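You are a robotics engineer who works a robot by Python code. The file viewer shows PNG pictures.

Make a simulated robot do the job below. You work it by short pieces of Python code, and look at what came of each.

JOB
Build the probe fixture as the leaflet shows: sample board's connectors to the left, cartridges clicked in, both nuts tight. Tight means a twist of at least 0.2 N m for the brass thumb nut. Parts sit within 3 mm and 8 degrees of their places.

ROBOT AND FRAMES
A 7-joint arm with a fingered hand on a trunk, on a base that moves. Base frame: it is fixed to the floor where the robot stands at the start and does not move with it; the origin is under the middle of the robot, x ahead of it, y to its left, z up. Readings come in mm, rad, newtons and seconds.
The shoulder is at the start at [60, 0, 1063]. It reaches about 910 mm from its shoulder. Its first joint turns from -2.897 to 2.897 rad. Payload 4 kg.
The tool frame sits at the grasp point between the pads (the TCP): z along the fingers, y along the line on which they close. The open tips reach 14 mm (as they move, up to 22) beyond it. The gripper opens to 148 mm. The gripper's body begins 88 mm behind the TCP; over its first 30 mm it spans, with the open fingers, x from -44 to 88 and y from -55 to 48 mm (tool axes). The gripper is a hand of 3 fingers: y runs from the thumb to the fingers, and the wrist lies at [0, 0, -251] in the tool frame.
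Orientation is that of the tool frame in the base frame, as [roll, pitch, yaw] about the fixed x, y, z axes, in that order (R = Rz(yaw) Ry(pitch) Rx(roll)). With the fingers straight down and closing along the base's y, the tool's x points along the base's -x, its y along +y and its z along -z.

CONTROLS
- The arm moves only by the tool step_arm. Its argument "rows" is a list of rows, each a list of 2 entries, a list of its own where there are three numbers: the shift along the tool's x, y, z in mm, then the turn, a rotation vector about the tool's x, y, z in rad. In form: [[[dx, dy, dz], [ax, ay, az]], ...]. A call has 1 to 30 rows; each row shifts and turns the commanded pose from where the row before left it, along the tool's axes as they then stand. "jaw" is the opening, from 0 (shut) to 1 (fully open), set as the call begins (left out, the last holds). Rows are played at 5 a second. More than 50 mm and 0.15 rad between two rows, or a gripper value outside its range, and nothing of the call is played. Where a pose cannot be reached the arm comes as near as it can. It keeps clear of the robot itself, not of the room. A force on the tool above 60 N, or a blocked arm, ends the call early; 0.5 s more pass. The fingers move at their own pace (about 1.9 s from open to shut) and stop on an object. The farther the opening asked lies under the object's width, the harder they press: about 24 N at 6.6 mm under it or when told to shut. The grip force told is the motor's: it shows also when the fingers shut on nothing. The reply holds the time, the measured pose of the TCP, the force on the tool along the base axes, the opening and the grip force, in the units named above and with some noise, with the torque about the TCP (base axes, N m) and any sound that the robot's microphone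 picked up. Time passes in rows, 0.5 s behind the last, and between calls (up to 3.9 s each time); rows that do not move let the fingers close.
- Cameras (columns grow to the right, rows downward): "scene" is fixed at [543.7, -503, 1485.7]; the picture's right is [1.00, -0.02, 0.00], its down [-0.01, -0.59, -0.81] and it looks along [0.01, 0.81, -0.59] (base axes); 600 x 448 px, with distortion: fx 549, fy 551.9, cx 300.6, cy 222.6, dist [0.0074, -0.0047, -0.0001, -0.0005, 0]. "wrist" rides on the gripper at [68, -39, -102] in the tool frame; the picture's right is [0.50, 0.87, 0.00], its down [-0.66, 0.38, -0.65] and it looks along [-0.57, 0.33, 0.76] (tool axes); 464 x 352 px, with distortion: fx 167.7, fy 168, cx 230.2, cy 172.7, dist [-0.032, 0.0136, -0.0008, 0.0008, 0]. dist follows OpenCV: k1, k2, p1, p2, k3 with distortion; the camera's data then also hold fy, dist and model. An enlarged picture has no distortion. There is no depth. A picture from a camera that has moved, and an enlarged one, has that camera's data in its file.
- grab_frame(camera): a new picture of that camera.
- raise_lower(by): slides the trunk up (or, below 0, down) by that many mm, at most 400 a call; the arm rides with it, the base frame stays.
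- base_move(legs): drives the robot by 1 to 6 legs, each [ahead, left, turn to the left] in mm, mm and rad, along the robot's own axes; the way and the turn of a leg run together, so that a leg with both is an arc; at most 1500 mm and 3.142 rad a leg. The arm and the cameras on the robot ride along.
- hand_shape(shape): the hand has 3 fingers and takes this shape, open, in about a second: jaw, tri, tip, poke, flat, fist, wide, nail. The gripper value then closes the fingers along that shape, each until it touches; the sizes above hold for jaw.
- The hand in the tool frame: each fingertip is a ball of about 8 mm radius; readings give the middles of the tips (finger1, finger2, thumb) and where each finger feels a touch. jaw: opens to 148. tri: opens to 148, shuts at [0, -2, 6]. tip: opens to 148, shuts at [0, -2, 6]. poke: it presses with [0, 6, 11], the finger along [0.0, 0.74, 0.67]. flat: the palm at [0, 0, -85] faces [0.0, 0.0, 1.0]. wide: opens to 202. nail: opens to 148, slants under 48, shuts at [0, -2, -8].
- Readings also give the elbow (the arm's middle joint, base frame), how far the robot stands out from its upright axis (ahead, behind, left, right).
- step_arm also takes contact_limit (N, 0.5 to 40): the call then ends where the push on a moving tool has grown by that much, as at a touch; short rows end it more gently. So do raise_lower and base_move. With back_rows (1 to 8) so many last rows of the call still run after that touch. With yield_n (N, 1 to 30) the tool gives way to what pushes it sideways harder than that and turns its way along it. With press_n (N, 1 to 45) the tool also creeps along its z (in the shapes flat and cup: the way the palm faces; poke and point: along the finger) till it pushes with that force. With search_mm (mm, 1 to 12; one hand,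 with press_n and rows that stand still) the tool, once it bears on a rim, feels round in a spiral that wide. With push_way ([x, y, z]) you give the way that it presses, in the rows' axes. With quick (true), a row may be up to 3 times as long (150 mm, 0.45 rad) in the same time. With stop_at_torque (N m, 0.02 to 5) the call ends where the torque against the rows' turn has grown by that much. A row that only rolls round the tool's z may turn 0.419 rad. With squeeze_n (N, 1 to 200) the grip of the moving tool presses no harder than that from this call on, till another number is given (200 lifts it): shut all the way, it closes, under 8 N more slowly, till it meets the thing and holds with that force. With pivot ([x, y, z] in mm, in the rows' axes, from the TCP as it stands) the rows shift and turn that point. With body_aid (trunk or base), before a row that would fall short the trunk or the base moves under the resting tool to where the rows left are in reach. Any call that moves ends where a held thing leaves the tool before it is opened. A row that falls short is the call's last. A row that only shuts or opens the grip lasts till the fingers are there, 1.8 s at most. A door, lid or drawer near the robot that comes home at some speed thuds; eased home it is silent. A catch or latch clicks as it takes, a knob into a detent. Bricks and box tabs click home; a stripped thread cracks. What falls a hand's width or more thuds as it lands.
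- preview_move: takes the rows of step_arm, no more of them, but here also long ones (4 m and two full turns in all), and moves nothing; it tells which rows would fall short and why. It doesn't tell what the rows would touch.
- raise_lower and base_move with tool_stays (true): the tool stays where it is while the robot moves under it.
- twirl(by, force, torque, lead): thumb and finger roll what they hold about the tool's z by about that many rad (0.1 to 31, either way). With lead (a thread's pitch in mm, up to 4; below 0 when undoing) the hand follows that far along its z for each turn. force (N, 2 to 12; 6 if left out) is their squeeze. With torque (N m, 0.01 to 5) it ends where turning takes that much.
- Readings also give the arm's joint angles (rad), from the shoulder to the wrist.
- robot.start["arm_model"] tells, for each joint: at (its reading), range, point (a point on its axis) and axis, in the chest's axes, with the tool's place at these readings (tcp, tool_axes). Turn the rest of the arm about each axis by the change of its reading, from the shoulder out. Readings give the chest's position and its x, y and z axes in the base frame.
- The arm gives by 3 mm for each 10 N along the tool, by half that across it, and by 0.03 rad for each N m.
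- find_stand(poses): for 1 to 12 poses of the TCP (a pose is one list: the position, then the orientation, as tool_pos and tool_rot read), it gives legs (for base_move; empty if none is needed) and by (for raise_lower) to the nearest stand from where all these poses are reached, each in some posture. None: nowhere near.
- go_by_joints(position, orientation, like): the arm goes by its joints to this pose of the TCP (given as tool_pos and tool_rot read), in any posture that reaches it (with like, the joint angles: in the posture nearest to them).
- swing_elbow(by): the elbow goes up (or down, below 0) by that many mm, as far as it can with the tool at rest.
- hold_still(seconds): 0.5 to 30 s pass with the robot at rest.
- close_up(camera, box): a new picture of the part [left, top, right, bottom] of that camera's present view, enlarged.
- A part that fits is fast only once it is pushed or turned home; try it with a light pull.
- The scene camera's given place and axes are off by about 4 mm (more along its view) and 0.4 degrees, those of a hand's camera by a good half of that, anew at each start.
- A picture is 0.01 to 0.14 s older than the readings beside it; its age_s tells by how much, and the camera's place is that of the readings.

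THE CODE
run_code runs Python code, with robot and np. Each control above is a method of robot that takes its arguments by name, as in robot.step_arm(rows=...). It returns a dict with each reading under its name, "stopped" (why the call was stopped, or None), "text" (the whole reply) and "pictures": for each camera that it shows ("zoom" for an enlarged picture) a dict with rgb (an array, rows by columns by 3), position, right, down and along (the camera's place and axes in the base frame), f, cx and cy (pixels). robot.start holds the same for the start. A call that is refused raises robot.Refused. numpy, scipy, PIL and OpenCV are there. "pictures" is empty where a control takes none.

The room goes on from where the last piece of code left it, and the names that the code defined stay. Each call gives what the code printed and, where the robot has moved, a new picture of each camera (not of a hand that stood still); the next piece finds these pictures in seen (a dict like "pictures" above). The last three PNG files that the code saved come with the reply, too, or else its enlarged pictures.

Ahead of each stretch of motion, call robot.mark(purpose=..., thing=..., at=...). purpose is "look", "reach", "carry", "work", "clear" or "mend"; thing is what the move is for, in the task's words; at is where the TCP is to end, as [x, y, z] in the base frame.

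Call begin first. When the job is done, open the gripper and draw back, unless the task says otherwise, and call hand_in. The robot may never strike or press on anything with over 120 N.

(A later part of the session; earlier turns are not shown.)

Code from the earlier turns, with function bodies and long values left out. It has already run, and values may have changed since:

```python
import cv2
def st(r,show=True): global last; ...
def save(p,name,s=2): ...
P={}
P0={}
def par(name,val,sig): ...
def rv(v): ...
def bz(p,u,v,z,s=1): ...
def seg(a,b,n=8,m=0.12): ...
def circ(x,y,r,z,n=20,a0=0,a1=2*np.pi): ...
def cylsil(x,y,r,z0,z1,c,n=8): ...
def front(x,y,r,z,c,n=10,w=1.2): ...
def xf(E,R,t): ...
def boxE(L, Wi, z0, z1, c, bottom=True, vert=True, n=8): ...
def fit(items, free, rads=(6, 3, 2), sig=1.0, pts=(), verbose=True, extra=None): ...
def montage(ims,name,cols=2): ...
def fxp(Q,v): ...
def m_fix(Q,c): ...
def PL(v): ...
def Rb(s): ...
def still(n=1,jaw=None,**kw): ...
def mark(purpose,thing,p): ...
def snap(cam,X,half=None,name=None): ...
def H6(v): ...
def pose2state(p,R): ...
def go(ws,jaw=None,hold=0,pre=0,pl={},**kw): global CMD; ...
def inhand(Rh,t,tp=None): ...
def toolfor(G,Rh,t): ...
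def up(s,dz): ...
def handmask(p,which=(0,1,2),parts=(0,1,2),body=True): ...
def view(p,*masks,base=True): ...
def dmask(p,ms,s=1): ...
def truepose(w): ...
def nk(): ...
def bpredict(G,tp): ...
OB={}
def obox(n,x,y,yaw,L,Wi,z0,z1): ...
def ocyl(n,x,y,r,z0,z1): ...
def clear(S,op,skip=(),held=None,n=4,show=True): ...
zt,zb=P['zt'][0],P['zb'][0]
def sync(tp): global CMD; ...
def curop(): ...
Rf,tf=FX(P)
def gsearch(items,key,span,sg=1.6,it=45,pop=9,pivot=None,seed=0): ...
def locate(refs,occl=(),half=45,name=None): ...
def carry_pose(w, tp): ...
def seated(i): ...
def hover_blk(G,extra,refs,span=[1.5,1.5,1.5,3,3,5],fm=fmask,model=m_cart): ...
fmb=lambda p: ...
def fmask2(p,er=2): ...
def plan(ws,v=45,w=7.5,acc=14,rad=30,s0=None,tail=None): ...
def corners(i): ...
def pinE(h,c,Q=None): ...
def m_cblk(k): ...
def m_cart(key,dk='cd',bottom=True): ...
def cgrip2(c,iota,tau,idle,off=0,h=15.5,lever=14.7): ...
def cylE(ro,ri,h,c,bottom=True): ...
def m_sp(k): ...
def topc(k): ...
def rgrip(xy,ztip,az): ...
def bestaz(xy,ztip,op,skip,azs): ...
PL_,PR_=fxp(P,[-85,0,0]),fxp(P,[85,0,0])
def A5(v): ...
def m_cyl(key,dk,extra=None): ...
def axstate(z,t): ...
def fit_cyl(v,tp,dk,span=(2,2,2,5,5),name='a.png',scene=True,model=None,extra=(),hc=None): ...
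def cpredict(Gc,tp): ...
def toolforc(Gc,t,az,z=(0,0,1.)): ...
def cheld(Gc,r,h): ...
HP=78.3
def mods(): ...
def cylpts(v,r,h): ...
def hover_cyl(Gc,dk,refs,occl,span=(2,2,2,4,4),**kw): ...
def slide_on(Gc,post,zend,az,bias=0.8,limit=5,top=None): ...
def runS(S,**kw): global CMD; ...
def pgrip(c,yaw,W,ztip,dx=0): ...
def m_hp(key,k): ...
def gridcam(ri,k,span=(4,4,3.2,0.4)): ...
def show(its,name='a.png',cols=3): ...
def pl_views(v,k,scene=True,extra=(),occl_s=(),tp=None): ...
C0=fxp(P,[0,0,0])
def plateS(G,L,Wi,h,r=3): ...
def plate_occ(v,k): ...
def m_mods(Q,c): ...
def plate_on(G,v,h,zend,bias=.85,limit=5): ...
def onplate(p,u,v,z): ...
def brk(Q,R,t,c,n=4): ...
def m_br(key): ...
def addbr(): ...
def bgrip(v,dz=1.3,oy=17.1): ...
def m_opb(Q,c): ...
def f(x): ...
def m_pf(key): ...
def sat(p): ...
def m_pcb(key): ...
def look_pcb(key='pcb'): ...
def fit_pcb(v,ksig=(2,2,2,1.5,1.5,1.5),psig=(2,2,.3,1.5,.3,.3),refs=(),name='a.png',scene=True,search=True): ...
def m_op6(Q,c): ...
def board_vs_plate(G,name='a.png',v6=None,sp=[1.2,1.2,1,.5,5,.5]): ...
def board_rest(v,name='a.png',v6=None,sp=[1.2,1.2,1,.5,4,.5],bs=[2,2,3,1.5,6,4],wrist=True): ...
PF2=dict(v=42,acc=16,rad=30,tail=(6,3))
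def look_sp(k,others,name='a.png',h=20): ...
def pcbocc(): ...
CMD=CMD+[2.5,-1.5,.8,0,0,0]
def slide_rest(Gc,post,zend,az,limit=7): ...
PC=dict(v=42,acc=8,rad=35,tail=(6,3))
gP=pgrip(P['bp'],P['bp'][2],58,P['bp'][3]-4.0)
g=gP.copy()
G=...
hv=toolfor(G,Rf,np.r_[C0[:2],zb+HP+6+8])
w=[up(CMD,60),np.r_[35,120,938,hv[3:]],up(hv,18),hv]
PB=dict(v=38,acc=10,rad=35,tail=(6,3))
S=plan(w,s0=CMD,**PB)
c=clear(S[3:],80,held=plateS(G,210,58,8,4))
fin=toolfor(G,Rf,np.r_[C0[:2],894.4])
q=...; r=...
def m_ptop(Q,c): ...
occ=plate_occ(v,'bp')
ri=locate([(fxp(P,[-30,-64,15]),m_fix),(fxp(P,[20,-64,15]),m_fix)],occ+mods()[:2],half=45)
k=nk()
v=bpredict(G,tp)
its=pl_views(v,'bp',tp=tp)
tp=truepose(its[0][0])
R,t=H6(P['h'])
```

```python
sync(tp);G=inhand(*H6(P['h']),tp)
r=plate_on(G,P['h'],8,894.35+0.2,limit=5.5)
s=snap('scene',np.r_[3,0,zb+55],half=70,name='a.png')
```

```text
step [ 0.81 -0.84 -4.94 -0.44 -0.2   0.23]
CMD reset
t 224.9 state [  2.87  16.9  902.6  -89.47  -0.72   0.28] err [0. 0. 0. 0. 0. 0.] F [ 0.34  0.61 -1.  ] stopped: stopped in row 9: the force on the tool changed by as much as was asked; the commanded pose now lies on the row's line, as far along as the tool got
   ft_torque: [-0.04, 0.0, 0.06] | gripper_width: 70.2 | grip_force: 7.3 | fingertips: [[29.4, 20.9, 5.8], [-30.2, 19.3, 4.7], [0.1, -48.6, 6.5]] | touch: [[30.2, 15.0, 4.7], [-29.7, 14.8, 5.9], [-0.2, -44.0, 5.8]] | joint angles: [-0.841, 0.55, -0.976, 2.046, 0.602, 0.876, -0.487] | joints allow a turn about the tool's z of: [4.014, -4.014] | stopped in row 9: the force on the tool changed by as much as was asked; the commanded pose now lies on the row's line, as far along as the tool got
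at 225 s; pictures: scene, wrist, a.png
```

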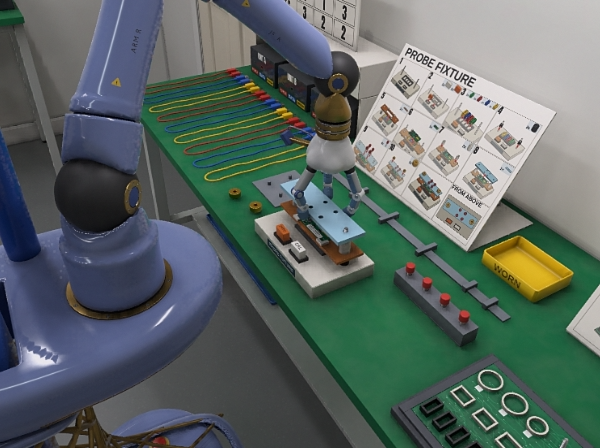

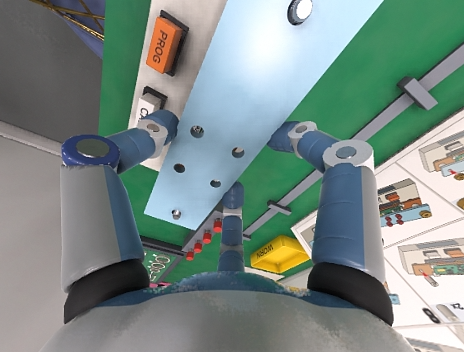

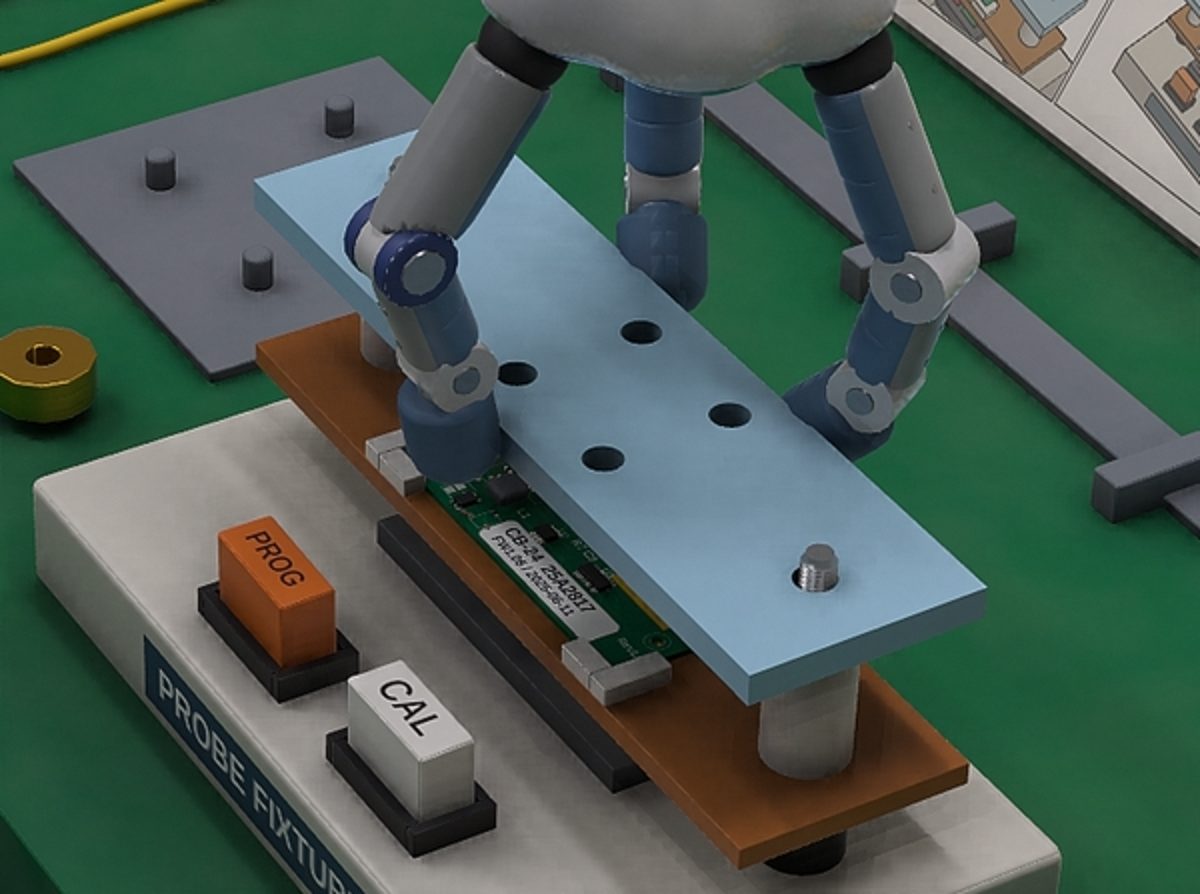

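```python
CMD=CMD+[3.2,-1,.3,0,0,0]
def bp_now(G):
    v=bpredict(G,(CMD[:3],Rb(CMD)));occ=plate_occ(v,'bp')
    ri=locate([(fxp(P,[-30,-64,15]),m_fix),(fxp(P,[20,-64,15]),m_fix),(PL_+[0,0,HP],m_ptop)],mods()[:2],half=45)
    tp=truepose(ri[0][0]);k=nk();v=bpredict(G,tp);par('h',v,[1.5,1.5,1.5,1,1,1]);its=pl_views(v,'bp',tp=tp)
    gsearch(its,'h',[2,2,1.5,1,1,1],it=30,pop=7)
    fit(its+ri,['h',k],rads=(4,3,2.5));show(its+ri,'a.png',4)
    tp=truepose(its[0][0]);print(pose2state(*tp));R,t=H6(P['h']);G=inhand(R,t,tp);print(G[1])
    print('holeL-post',(t+R@[-84.94,0,-8])-PL_,'holeR',(t+R@[84.94,0,-8])-PR_);return G,tp
G,tp=bp_now(G)
```

```text
n 530 median px 0.12
  h [  3.28   0.19 902.69   0.4    0.73  -0.14] +- [0.05 0.04 0.06 0.03 0.08 0.02]
  n224.9 [-0.04 -3.29  1.25 -1.07 -2.35  0.78] +- [0.08 0.11 0.1  0.74 0.62 0.47]
[  5.7   15.92 902.81 -89.47  -0.83   0.14]
[  2.56 -15.7    0.35]
holeL-post [ 0.54 -0.23 63.78] holeR [ 0.42 -0.92 64.2 ]
at 225 s; pictures: a.png
```

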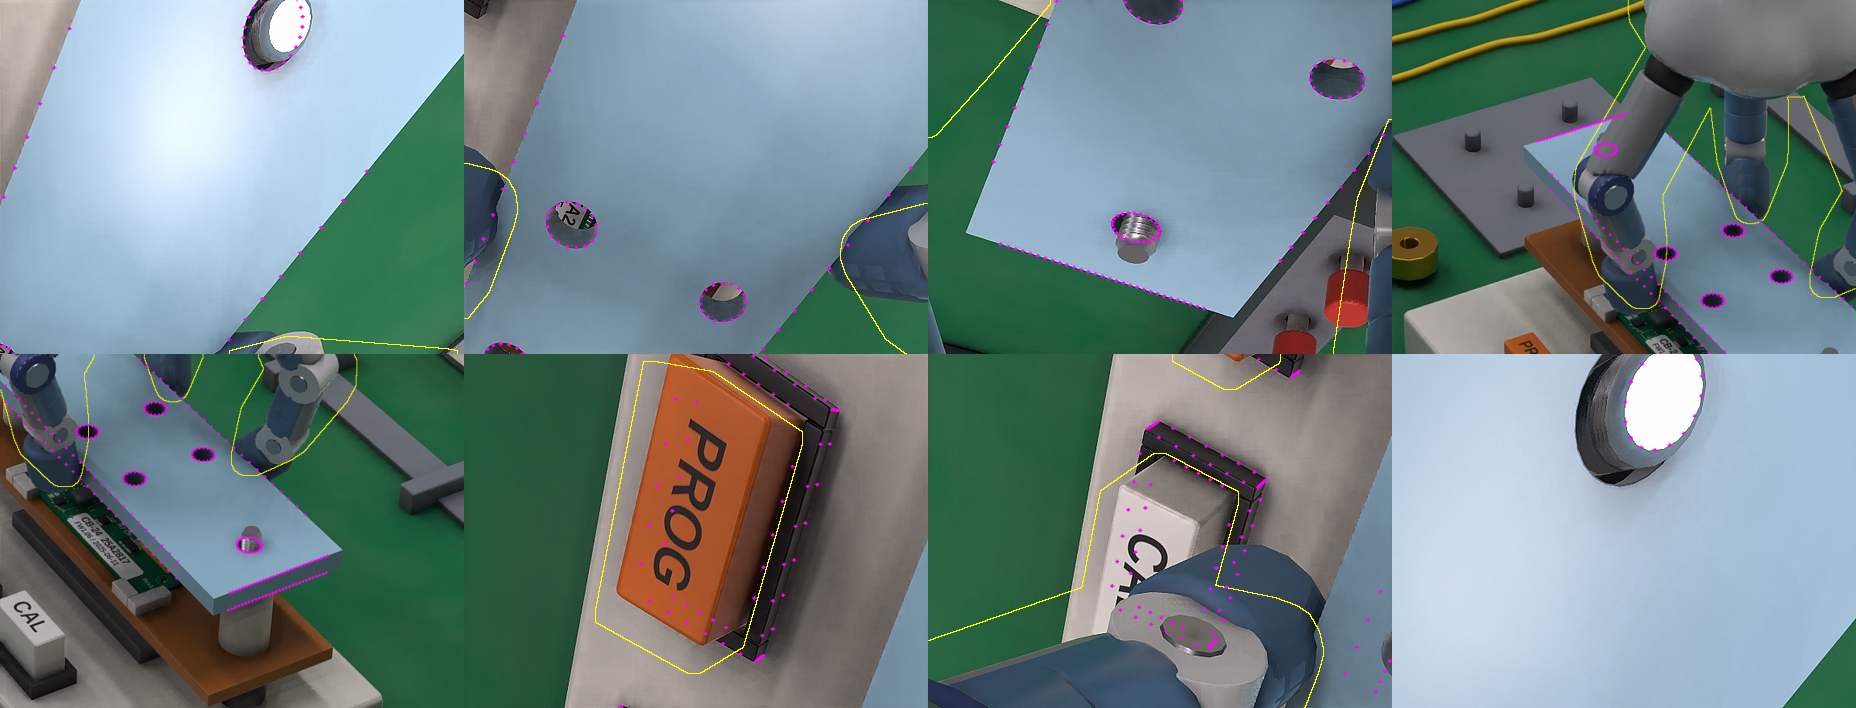

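```python
sync(tp);g=CMD+[-.45,.55,.3,.22,0,0];e=g.copy();e[2]=CMD[2]-(P['h'][2]-894.5)
S=np.vstack([CMD,g,g,np.linspace(g,e,5)[1:]]);r=runS(S,contact_limit=6)
if r['stopped']: CMD=CMD+[3.2,-1,.3,0,0,0]
G,tp=bp_now(G)
```

```text
t 226.4 state [  2.24  15.76 894.7  -89.47  -0.72   0.28] err [-3.   -0.71  0.08 -0.22  0.1   0.14] F [ 0.15  0.49 -0.7 ] stopped: None
   ft_torque: [-0.02, -0.01, 0.02] | gripper_width: 69.7 | grip_force: 6.8 | fingertips: [[29.4, 20.9, 5.8], [-29.5, 20.7, 5.5], [0.1, -48.6, 6.5]] | touch: [[29.8, 14.5, 5.3], [-28.7, 13.8, 5.8], [-0.3, -42.7, 6.0]] | joint angles: [-0.829, 0.562, -0.956, 2.053, 0.618, 0.859, -0.496] | joints allow a turn about the tool's z of: [4.014, -4.014]
n 528 median px 0.13
  h [  2.21   0.01 895.38   0.64   0.57   0.45] +- [0.05 0.04 0.06 0.03 0.08 0.02]
  n226.4 [ 0.22 -4.07  0.67  1.66 -0.77  0.37] +- [0.08 0.11 0.1  0.75 0.65 0.48]
[  4.73  15.51 895.57 -89.52  -0.82   0.2 ]
[  2.64 -15.47   0.41]
holeL-post [-0.61 -0.8  57.35] holeR [-0.73 -0.76 56.02]
at 226 s; pictures: scene, wrist, a.png
```

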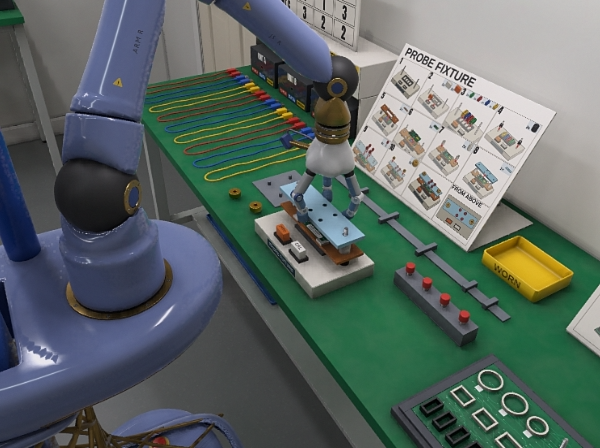

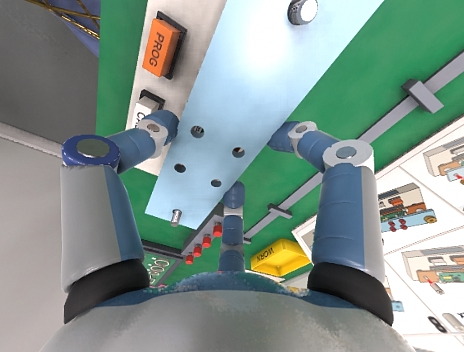

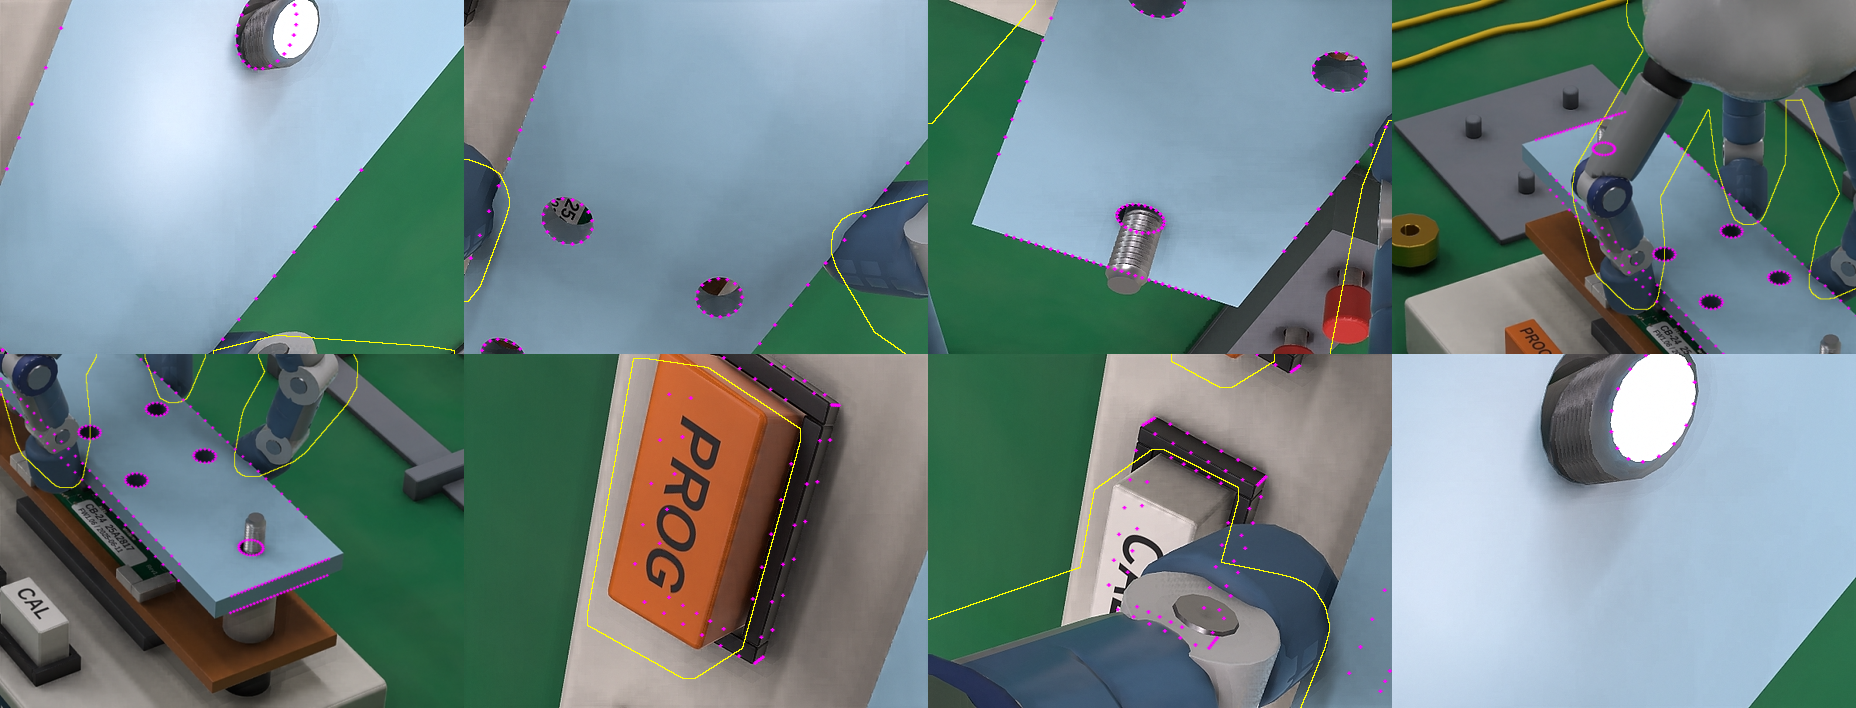

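```python
sp1=snap('scene',[192,88,840],half=50,name='a.png');sp2=snap('scene',[283,88,840],half=50,name='b.png')
```

```text
at 226 s; pictures: a.png, b.png
```

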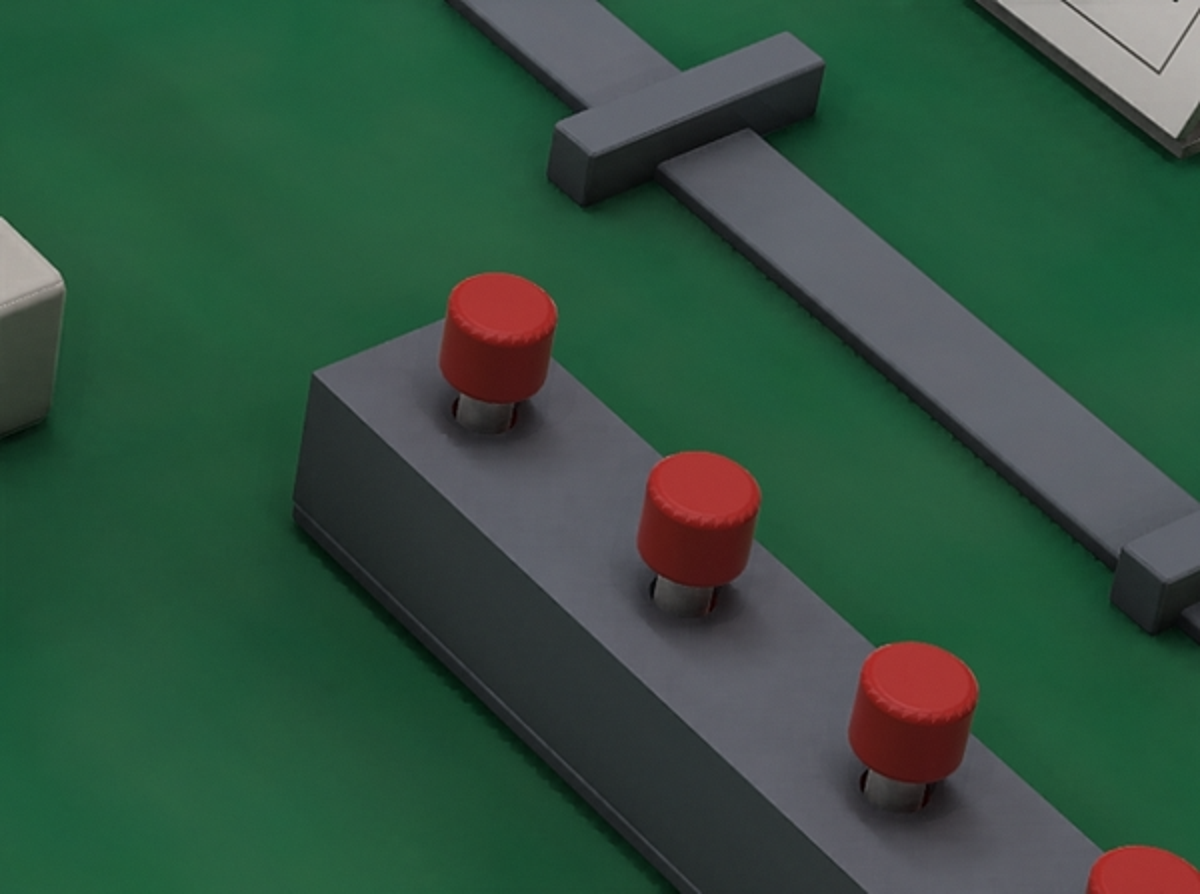

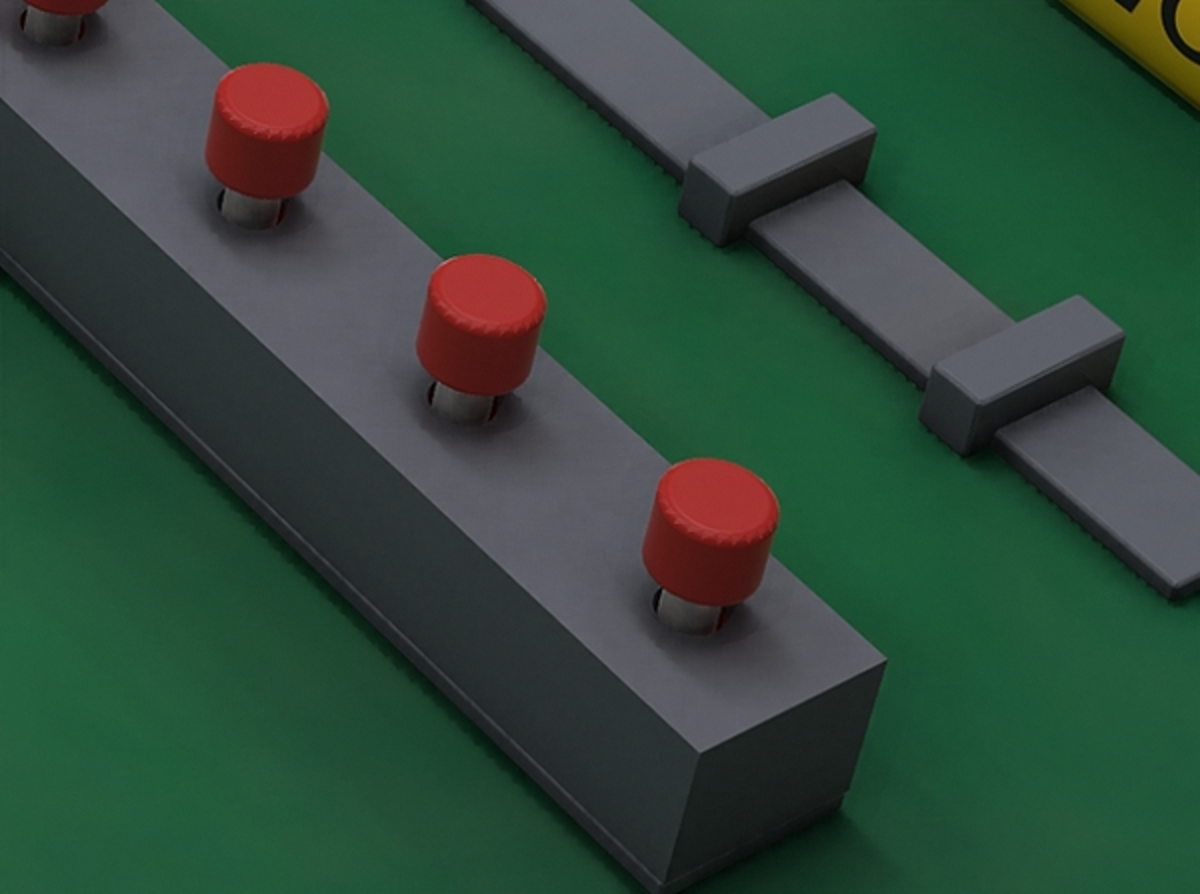

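```python
cn=[bz(sp1,314/2,375/2,zt+33),bz(sp2,700/2,752/2,zt+33),bz(sp2,886/2,660/2,zt+33),bz(sp1,294/2,522/2,zt),bz(sp2,842/2,812/2,zt)];print(np.round(cn,1))
tops=[bz(sp1,502/2,308/2,zt+54),bz(sp1,703/2,487/2,zt+54),bz(sp2,486/2,290/2,zt+54),bz(sp2,718/2,497/2,zt+54)];print(np.round(tops,1))
hol=[bz(sp1,485/2,413/2,zt+33),bz(sp1,684/2,594/2,zt+33),bz(sp2,464/2,403/2,zt+33),bz(sp2,690/2,609/2,zt+33)];print(np.round(hol,1))
```

```text
[[155.8  67.7 834. ]
 [328.8  69.8 834. ]
 [328.6 103.  834. ]
 [153.4  70.6 801. ]
 [326.9 105.7 801. ]]
[[175.1  84.4 855. ]
 [219.4  85.1 855. ]
 [263.8  85.7 855. ]
 [308.6  86.4 855. ]]
[[174.8  84.9 834. ]
 [219.5  85.6 834. ]
 [264.6  85.7 834. ]
 [309.   86.4 834. ]]
at 226 s; pictures: none, as the robot has not moved
```

```python
par('rk',[240.2,88.3,.64,174,33,30],[2,2,.5,2,1,2])
def m_rack(Q,c):
    x,y,a,L,Wi,h=Q['rk'];R=rv(np.array([0,0,np.radians(a)]));t=np.array([x,y,zt]);E,M=boxE(L,Wi,0,h,R.T@(c-t),n=24);return xf(E,R,t),M
par('pd',[7.5,12,1.0,4.0],[.5,1,.5,.3])   # cap radius, cap height, chamfer, shaft radius
par('pz',[851.5],[2])
def probeE(Q,c,shaft=(0,0)):
    # origin: middle of the cap's top, z up
    r,h,ch,rs=Q['pd'];u=np.arctan2(c[1],c[0])
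    E=[circ(0,0,r-0.3*ch,-0.3*ch,12,u+np.pi/2+.35,u+3*np.pi/2-.35),cylsil(0,0,r,-h+1,-ch,c,6),front(0,0,r-.1,-h+.1,c,10)]
    if shaft[1]>shaft[0]: E.append(cylsil(0,0,rs,-shaft[1],-shaft[0],c,8))
    return np.vstack(E)
def m_pr(i):
    def m(Q,c):
        t=np.r_[Q['p%d'%i],Q['pz'][0]];E=probeE(Q,c-t)+t;return E,np.ones(len(E),bool)
    return m
for i,p in enumerate(tops): par('p%d'%i,p[:2]+[-2.2,3],[2,2])
MP=[m_pr(i) for i in range(4)]
def redm(p,d=3):
    a=p['rgb'].astype(int);m=((a[...,0]>a[...,1]+40)).astype(np.uint8);return cv2.dilate(m,np.ones((2*d+1,2*d+1),np.uint8)).astype(bool)
def cp_(p): return {kk:vv for kk,vv in p.items() if not kk.startswith('_') and kk!='mask'}
itr=[(view(cp_(p),redm(p)),m_rack) for p in (sp1,sp2)]
fit(itr,['rk'],rads=(8,4,2.5))
itp=[(sp1,MP[0]),(sp1,MP[1]),(sp1,MP[2]),(sp2,MP[1]),(sp2,MP[2]),(sp2,MP[3])]
x,y,a=P['rk'][:3]
fit(itp,['p0','p1','p2','p3','pd'],rads=(6,4,2.5))
print('in rack frame',[(rv(np.array([0,0,-np.radians(a)]))@np.r_[P['p%d'%i]-[x,y],0])[:2].round(1).tolist() for i in range(4)])
montage([dmask(sp1,[m_rack]+MP,1),dmask(sp2,[m_rack]+MP,1)],'a.png')
```

```text
n 181 median px 0.11
  rk [238.86  88.81   0.6  174.95  33.99  29.1 ] +- [0.07 0.07 0.05 0.1  0.09 0.09]
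Traceback (most recent call last):
  File "code172", line 26, in <module>
    fit(itp,['p0','p1','p2','p3','pd'],rads=(6,4,2.5))
    ~~~^^^^^^^^^^^^^^^^^^^^^^^^^^^^^^^^^^^^^^^^^^^^^^^
  File "code172", line 15, in m
    t=np.r_[Q['p%d'%i],Q['pz'][0]];E=probeE(Q,c-t)+t;return E,np.ones(len(E),bool)
                                     ~~~~~~~~~~~~~^~
ValueError: operands could not be broadcast together with shapes (34,6) (3,)
at 226 s; pictures: none, as the robot has not moved
```

```python
def m_pr(i):
    def m(Q,c):
        t=np.r_[Q['p%d'%i],Q['pz'][0]];E=xf(probeE(Q,c-t),np.eye(3),t);return E,np.ones(len(E),bool)
    return m
MP=[m_pr(i) for i in range(4)]
itp=[(sp1,MP[0]),(sp1,MP[1]),(sp1,MP[2]),(sp2,MP[1]),(sp2,MP[2]),(sp2,MP[3])]
x,y,a=P['rk'][:3]
for it in range(3):
    fit(itp,['p0','p1','p2','p3','pd'],rads=(6,4,2.5),verbose=it==2)
    L_=np.array([(rv(np.array([0,0,-np.radians(a)]))@np.r_[P['p%d'%i]-[x,y],0])[:2] for i in range(4)]);print(P['pz'],L_.round(1).tolist())
    if it<2:
        dz=L_[:,1].mean()/0.92;P['pz']=P['pz']+dz;P0['pz']=P['pz'].copy()
        for i in range(4): P['p%d'%i]=P['p%d'%i]+dz*np.array([.72,-.92]);P0['p%d'%i]=P['p%d'%i].copy()
montage([dmask(sp1,[m_rack]+MP,1),dmask(sp2,[m_rack]+MP,1)],'a.png')
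```

```text
[851.5] [[-67.4, -0.1], [-22.4, -0.2], [22.6, -0.1], [67.6, -0.1]]
[851.35] [[-67.5, 0.0], [-22.5, 0.0], [22.5, 0.1], [67.5, 0.0]]
n 204 median px 0.16
  p0 [171.36  88.1 ] +- [0.21 0.21]
  p1 [216.37  88.56] +- [0.19 0.2 ]
  p2 [261.37  89.08] +- [0.17 0.21]
  p3 [306.39  89.51] +- [0.17 0.22]
  pd [ 7.83 12.58  0.66  4.  ] +- [0.03 0.25 0.36 0.3 ]
[851.37] [[-67.5, 0.0], [-22.5, -0.0], [22.5, 0.0], [67.5, -0.0]]
at 226 s; pictures: a.png
```

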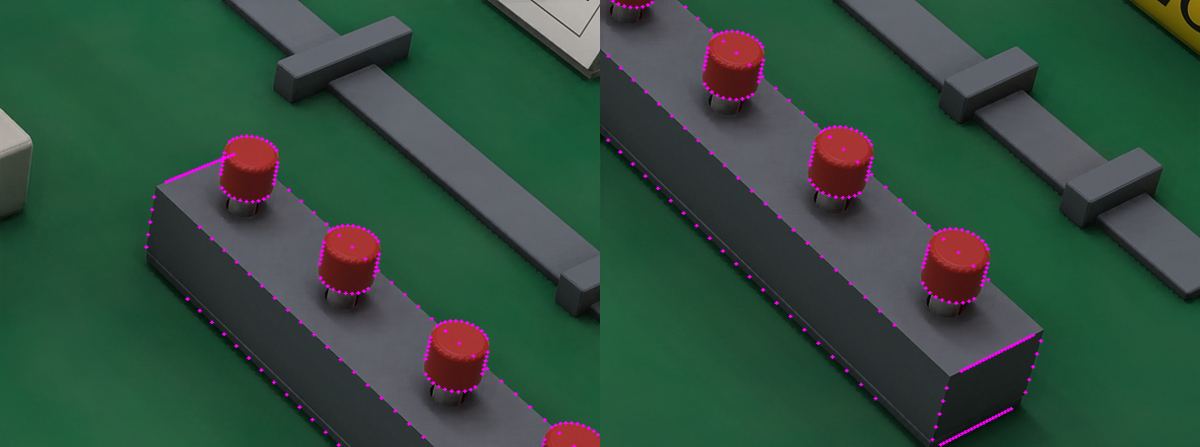

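```python
par('bp',[2.3,0.1,0.64,894.4],[1,1,.5,.5]);obox('bp',*P['bp'][:2],P['bp'][2],210,58,886.4,894.4)
del OB['probes'];obox('rack',*P['rk'][:2],P['rk'][2],175,34,zt,zt+29.2)
for i in range(4): ocyl('pr%d'%i,*P['p%d'%i],8,830,851.4)
print(P['bph'])
def holes(): R,t=PL(P['bp']);h=P['bph'];return {n:t+R@[h[i],h[2+j],0] for n,i,j in [('LF',0,0),('LB',0,1),('RF',1,0),('RB',1,1)]}
Hs=holes();print(Hs)
OB0=dict(OB)
for i in range(4):
    print('probe',i,[(c,a) for c,a in bestaz(P['p%d'%i],846.4,32,tuple('pr%d'%j for j in range(i+1))+('rack',),range(-130,-49,10))])
for n in ['LB','RB','LF','RF']:
    print(n,[(c,a) for c,a in bestaz(Hs[n][:2],894.4+10.5,24,('bp',),range(-130,-49,10))])
    ocyl('c'+n,*Hs[n][:2],8,894.4,907)
OB.clear();OB.update(OB0)
```

```text
[ -7.99  28.   -15.99  15.99   4.45]
{'LF': array([ -5.51, -15.98, 894.4 ]), 'LB': array([ -5.87,  16.  , 894.4 ]), 'RF': array([ 30.48, -15.58, 894.4 ]), 'RB': array([ 30.12,  16.4 , 894.4 ])}
probe 0 [(22.0, -60), (17.5, -50), (16.8, -70), (11.5, -80), (6.3, -90), (1.8, -100), (-1.1, -130), (-1.3, -110), (-2.3, -120)]
probe 1 [(21.9, -60), (17.5, -50), (16.8, -70), (11.4, -80), (6.2, -90), (1.7, -100), (-1.0, -130), (-1.3, -110), (-2.3, -120)]
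probe 2 [(22.0, -60), (17.5, -50), (16.9, -70), (11.5, -80), (6.3, -90), (1.8, -100), (-1.1, -130), (-1.3, -110), (-2.3, -120)]
probe 3 [(51.3, -60), (48.9, -70), (48.3, -50), (46.0, -80), (43.6, -90), (42.0, -100), (40.7, -110), (40.6, -130), (40.2, -120)]
LB [(32.4, -70), (32.4, -80), (32.4, -90), (32.4, -100), (32.4, -110), (32.4, -120), (32.4, -130), (30.9, -60), (29.5, -50)]
RB [(14.6, -120), (11.2, -110), (10.6, -130), (6.9, -100), (2.8, -90), (-0.8, -80), (-3.2, -70), (-3.4, -50), (-3.9, -60)]
LF [(7.7, -100), (5.3, -90), (4.3, -70), (4.1, -80), (3.7, -110), (0.3, -60), (-0.1, -120), (-3.2, -50), (-3.6, -130)]
RF [(4.1, -100), (3.7, -110), (2.8, -90), (-0.1, -120), (-0.8, -80), (-3.2, -70), (-3.4, -50), (-3.6, -130), (-3.9, -60)]
at 226 s; pictures: none, as the robot has not moved
```

```python
sync(tp)
g=rgrip(P['p0'],846.4,-72)
w=[up(CMD,48),np.r_[120,62,940,-78,0,0],up(g,55),g]
S=plan(w,s0=CMD,**PF2);print(S.round(0)[:,:4].T)
cs=[clear(S[2:7],op,show=False)[0] for op in (32,60,90)];print(cs);c=clear(S[6:],34,skip=('pr0',))
if min(x[0] for x in cs)>6 and c[0][0]>4:
    mark('clear','blue top plate',up(CMD,48)[:3]);still(2,jaw=106)
    mark('reach','probe',g[:3]);r=go(w,jaw=34,pl=PF2)
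    s=snap('scene',np.r_[3,0,zb+55],half=65,name='b.png')
    def look_pr(i,name='a.png'):
        refs=[(np.r_[P['p%d'%j],846],MP[j]) for j in range(i,min(i+2,4))]
        ri=locate(refs,half=42);k=nk()
        for X in (np.r_[P['p%d'%i]+[-12,-14],825],):
            q=snap('wrist',X,half=70);ri.append((view(q,handmask(q),redm(q)),m_rack))
        fit(ri,[k],rads=(3,2.5),verbose=False);show(ri,name)
        tp=truepose(ri[0][0]);print('true tool',pose2state(*tp),'err',pose2state(*tp)-CMD);return tp
    tp=look_pr(0)
```

```text
[[  5.   5.   6.  36.  75. 113. 148. 170. 171. 171. 171. 171.]
 [ 16.  16.  16.  28.  44.  60.  76.  87.  88.  88.  88.  88.]
 [896. 904. 928. 943. 941. 938. 922. 893. 868. 858. 855. 852.]
 [-90. -90. -89. -86. -83. -79. -75. -72. -72. -72. -72. -72.]]
[(19.5, 'bp', 'f1.2', np.float64(0.0)), (18.3, 'postR', 'f2.2', np.float64(2.2)), (18.4, 'postR', 'f2.2', np.float64(2.2))]
  clearance [(8.3, 'rack', 'f1.2', np.float64(5.0)), (15.8, 'pr1', 'f1.2', np.float64(5.0)), (37.4, 'bench', 'f0.2', np.float64(5.0)), (45.6, 'base', 'f0.2', np.float64(5.0))]
t 228.0 state [  2.16  15.81 894.5  -89.58  -0.78   0.17] err [-2.58  0.3  -1.07 -0.06  0.04 -0.04] F [ 0.7  -0.38  0.1 ] stopped: None
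   mean force: [0.49, -0.13, -0.14] | ft_torque: [-0.02, -0.06, 0.01] | gripper_width: 105.9 | grip_force: 0.1 | fingertips: [[52.8, 30.2, 5.5], [-52.2, 31.5, 5.2], [-0.5, -60.7, 6.0]] | joint angles: [-0.827, 0.564, -0.956, 2.053, 0.62, 0.859, -0.496] | joints allow a turn about the tool's z of: [4.014, -4.014]
t 230.6 state [169.29  89.73 853.1  -72.11   0.09   0.03] err [-2.07  1.63  0.9  -0.11  0.09  0.03] F [-0.26 -0.89  0.1 ] stopped: None
   ft_torque: [0.0, 0.02, -0.01] | gripper_width: 33.2 | grip_force: 0.2 | fingertips: [[21.9, 12.6, 5.7], [-22.1, 11.8, 6.1], [-0.3, -24.6, 5.9]] | joint angles: [-0.227, 0.801, -0.75, 1.712, 0.674, 0.901, -1.117] | joints allow a turn about the tool's z of: [4.363, -3.142]
true tool [171.26  88.8  851.8  -72.09   0.18  -0.1 ] err [-0.09  0.69 -0.4  -0.09  0.18 -0.1 ]
at 231 s; pictures: scene, wrist, b.png, a.png
```

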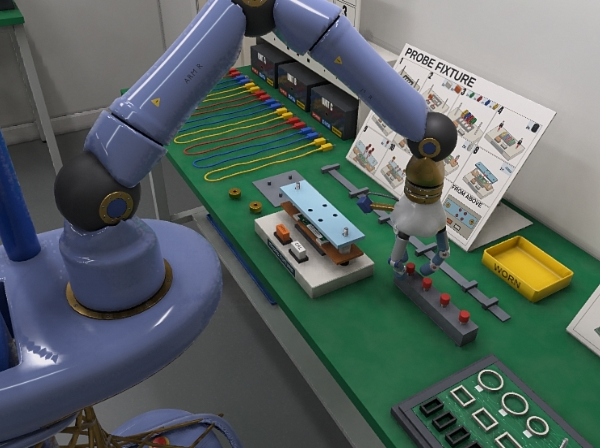

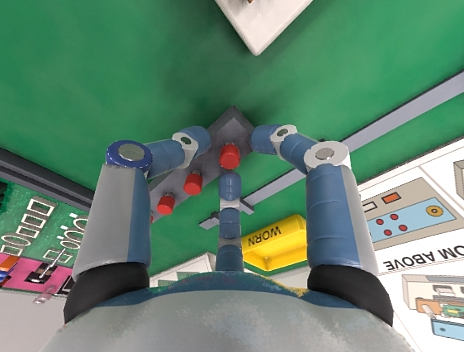

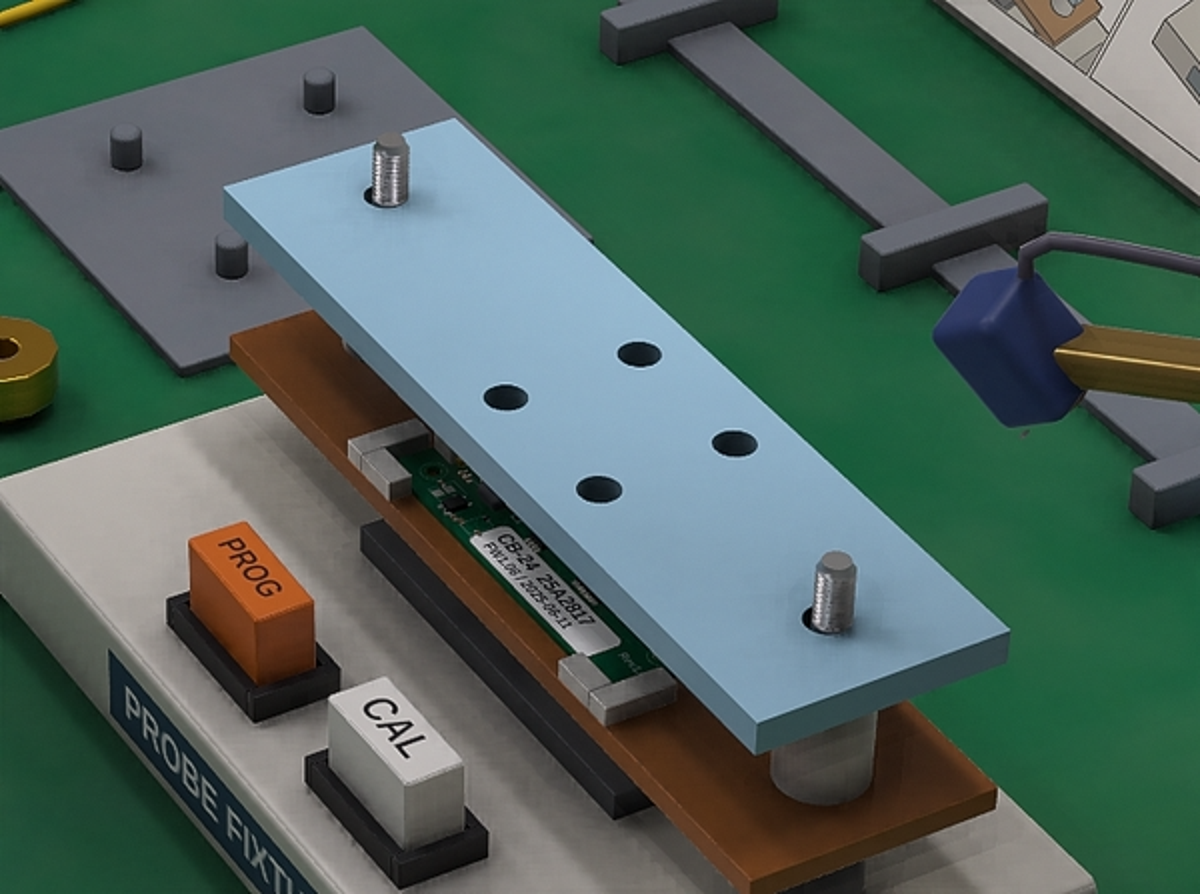

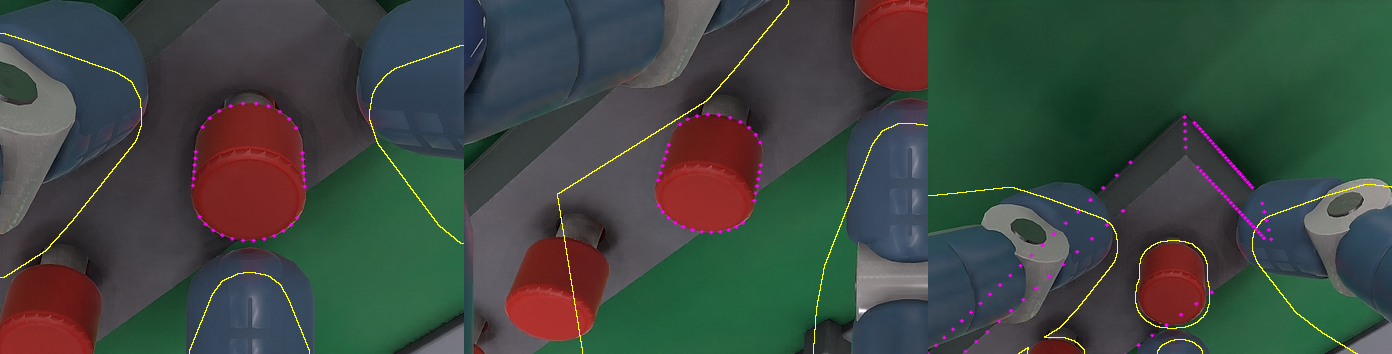

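```python
def m_bpf(Q,c): return m_hp('_t','bp')({**Q,'_t':np.r_[Q['bp'][[0,1,3,2]],0,0]},c)
fit([(s,m_bpf)],['bp'],rads=(4,2.5));Hs=holes()
obox('bp',*P['bp'][:2],P['bp'][2],210,58,886.4,894.4)
sync(tp);r=still(5,jaw=0,squeeze_n=7)
par('pl',[48.,8.],[2,3])
def m_probe(Q,c):
    R,t=A5(Q['c']);cl=R.T@(c-t);Lp,cone=Q['pl'];r,h,ch,rs=Q['pd'];top=np.array([0,0,Lp])
    E=xf(probeE(Q,cl-top,(h+8,Lp-cone-1)),np.eye(3),top)
    u=np.array([-cl[1],cl[0],0])/np.hypot(cl[0],cl[1])
    E=np.vstack([E]+[seg(s_*rs*u+[0,0,cone],s_*0.4*u,5,.15) for s_ in(-1,1)])
    return xf(E,R,t),np.ones(len(E),bool)
def pheld(Gc): return np.array([np.r_[Gc[1]+Gc[0]*z,r] for z,r in [(2,2),(6,4),(12,4),(18,4),(24,4),(30,4),(41,8)]])
def probe_Gc(i,tp): return (tp[1].T@np.array([0,0,1.]),tp[1].T@(np.r_[P['p%d'%i],851.4-P['pl'][0]]-tp[0]))
Gc=probe_Gc(0,tp);del OB['pr0']
hv=toolforc(Gc,Hs['RB']+[0,0,8],-72)
w=[up(CMD,85),np.r_[95,55,962,hv[3:]],up(hv,16),hv]
S=plan(w,s0=CMD,**PC);print(S.round(0)[:,:3].T);c=clear(S[4:],12,held=pheld(Gc))
if c[0][0]>6 and last['grip_force']>3:
    mark('carry','probe',Hs['RB']+[0,0,14]);r=go(w,pl=PC)
    s=snap('scene',Hs['RB']+[0,0,25],half=50,name='b.png');q=snap('wrist',Hs['RB']+[0,0,25],half=50,name='a.png')
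```

```text
n 279 median px 0.06
  bp [  1.94   0.15   0.64 894.39] +- [0.31 0.21 0.05 0.27]
t 232.6 state [169.24  89.64 853.2  -72.11   0.09   0.03] err [-2.02  0.84  1.4  -0.02 -0.09  0.12] F [ 0.58  0.02 -0.7 ] stopped: None
   mean force: [0.11, -0.09, 0.07] | ft_torque: [-0.02, 0.02, -0.02] | gripper_width: 10.8 | grip_force: 7.2 | fingertips: [[12.7, 7.2, 5.9], [-11.8, 7.0, 5.5], [0.1, -12.3, 6.3]] | touch: [[6.7, 4.8, 5.6], [-6.5, 4.9, 6.0], [0.2, -6.4, 5.8]] | joint angles: [-0.229, 0.801, -0.75, 1.712, 0.674, 0.901, -1.117] | joints allow a turn about the tool's z of: [4.363, -3.142]
[[171. 171. 171. 171. 170. 151. 116.  84.  59.  41.  31.  30.  30.  30.]
 [ 89.  89.  89.  89.  88.  80.  64.  48.  34.  24.  18.  17.  17.  17.]
 [852. 856. 868. 887. 915. 942. 955. 962. 965. 965. 961. 956. 953. 951.]]
  clearance [(8.0, 'bp', 'held', np.float64(9.0)), (35.6, 'postR', 'held', np.float64(3.6)), (36.2, 'rack', 'held', np.float64(0.0)), (37.9, 'pcb', 'held', np.float64(9.0))]
t 235.5 state [ 27.56  17.86 948.5  -72.11   0.09   0.03] err [-2.11  0.71 -2.29 -0.11 -0.09  0.12] F [-0.15 -0.49 -0.4 ] stopped: None
   ft_torque: [0.02, -0.01, -0.01] | gripper_width: 10.8 | grip_force: 7.0 | fingertips: [[12.7, 7.2, 5.9], [-11.8, 7.0, 5.5], [0.1, -12.3, 6.3]] | touch: [[6.9, 5.0, 6.2], [-6.6, 5.7, 6.1], [-0.4, -6.8, 5.7]] | joint angles: [-0.805, 0.412, -0.977, 2.009, 0.424, 0.934, -0.705] | joints allow a turn about the tool's z of: [4.363, -2.618]
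at 236 s; pictures: scene, wrist, b.png, a.png
```

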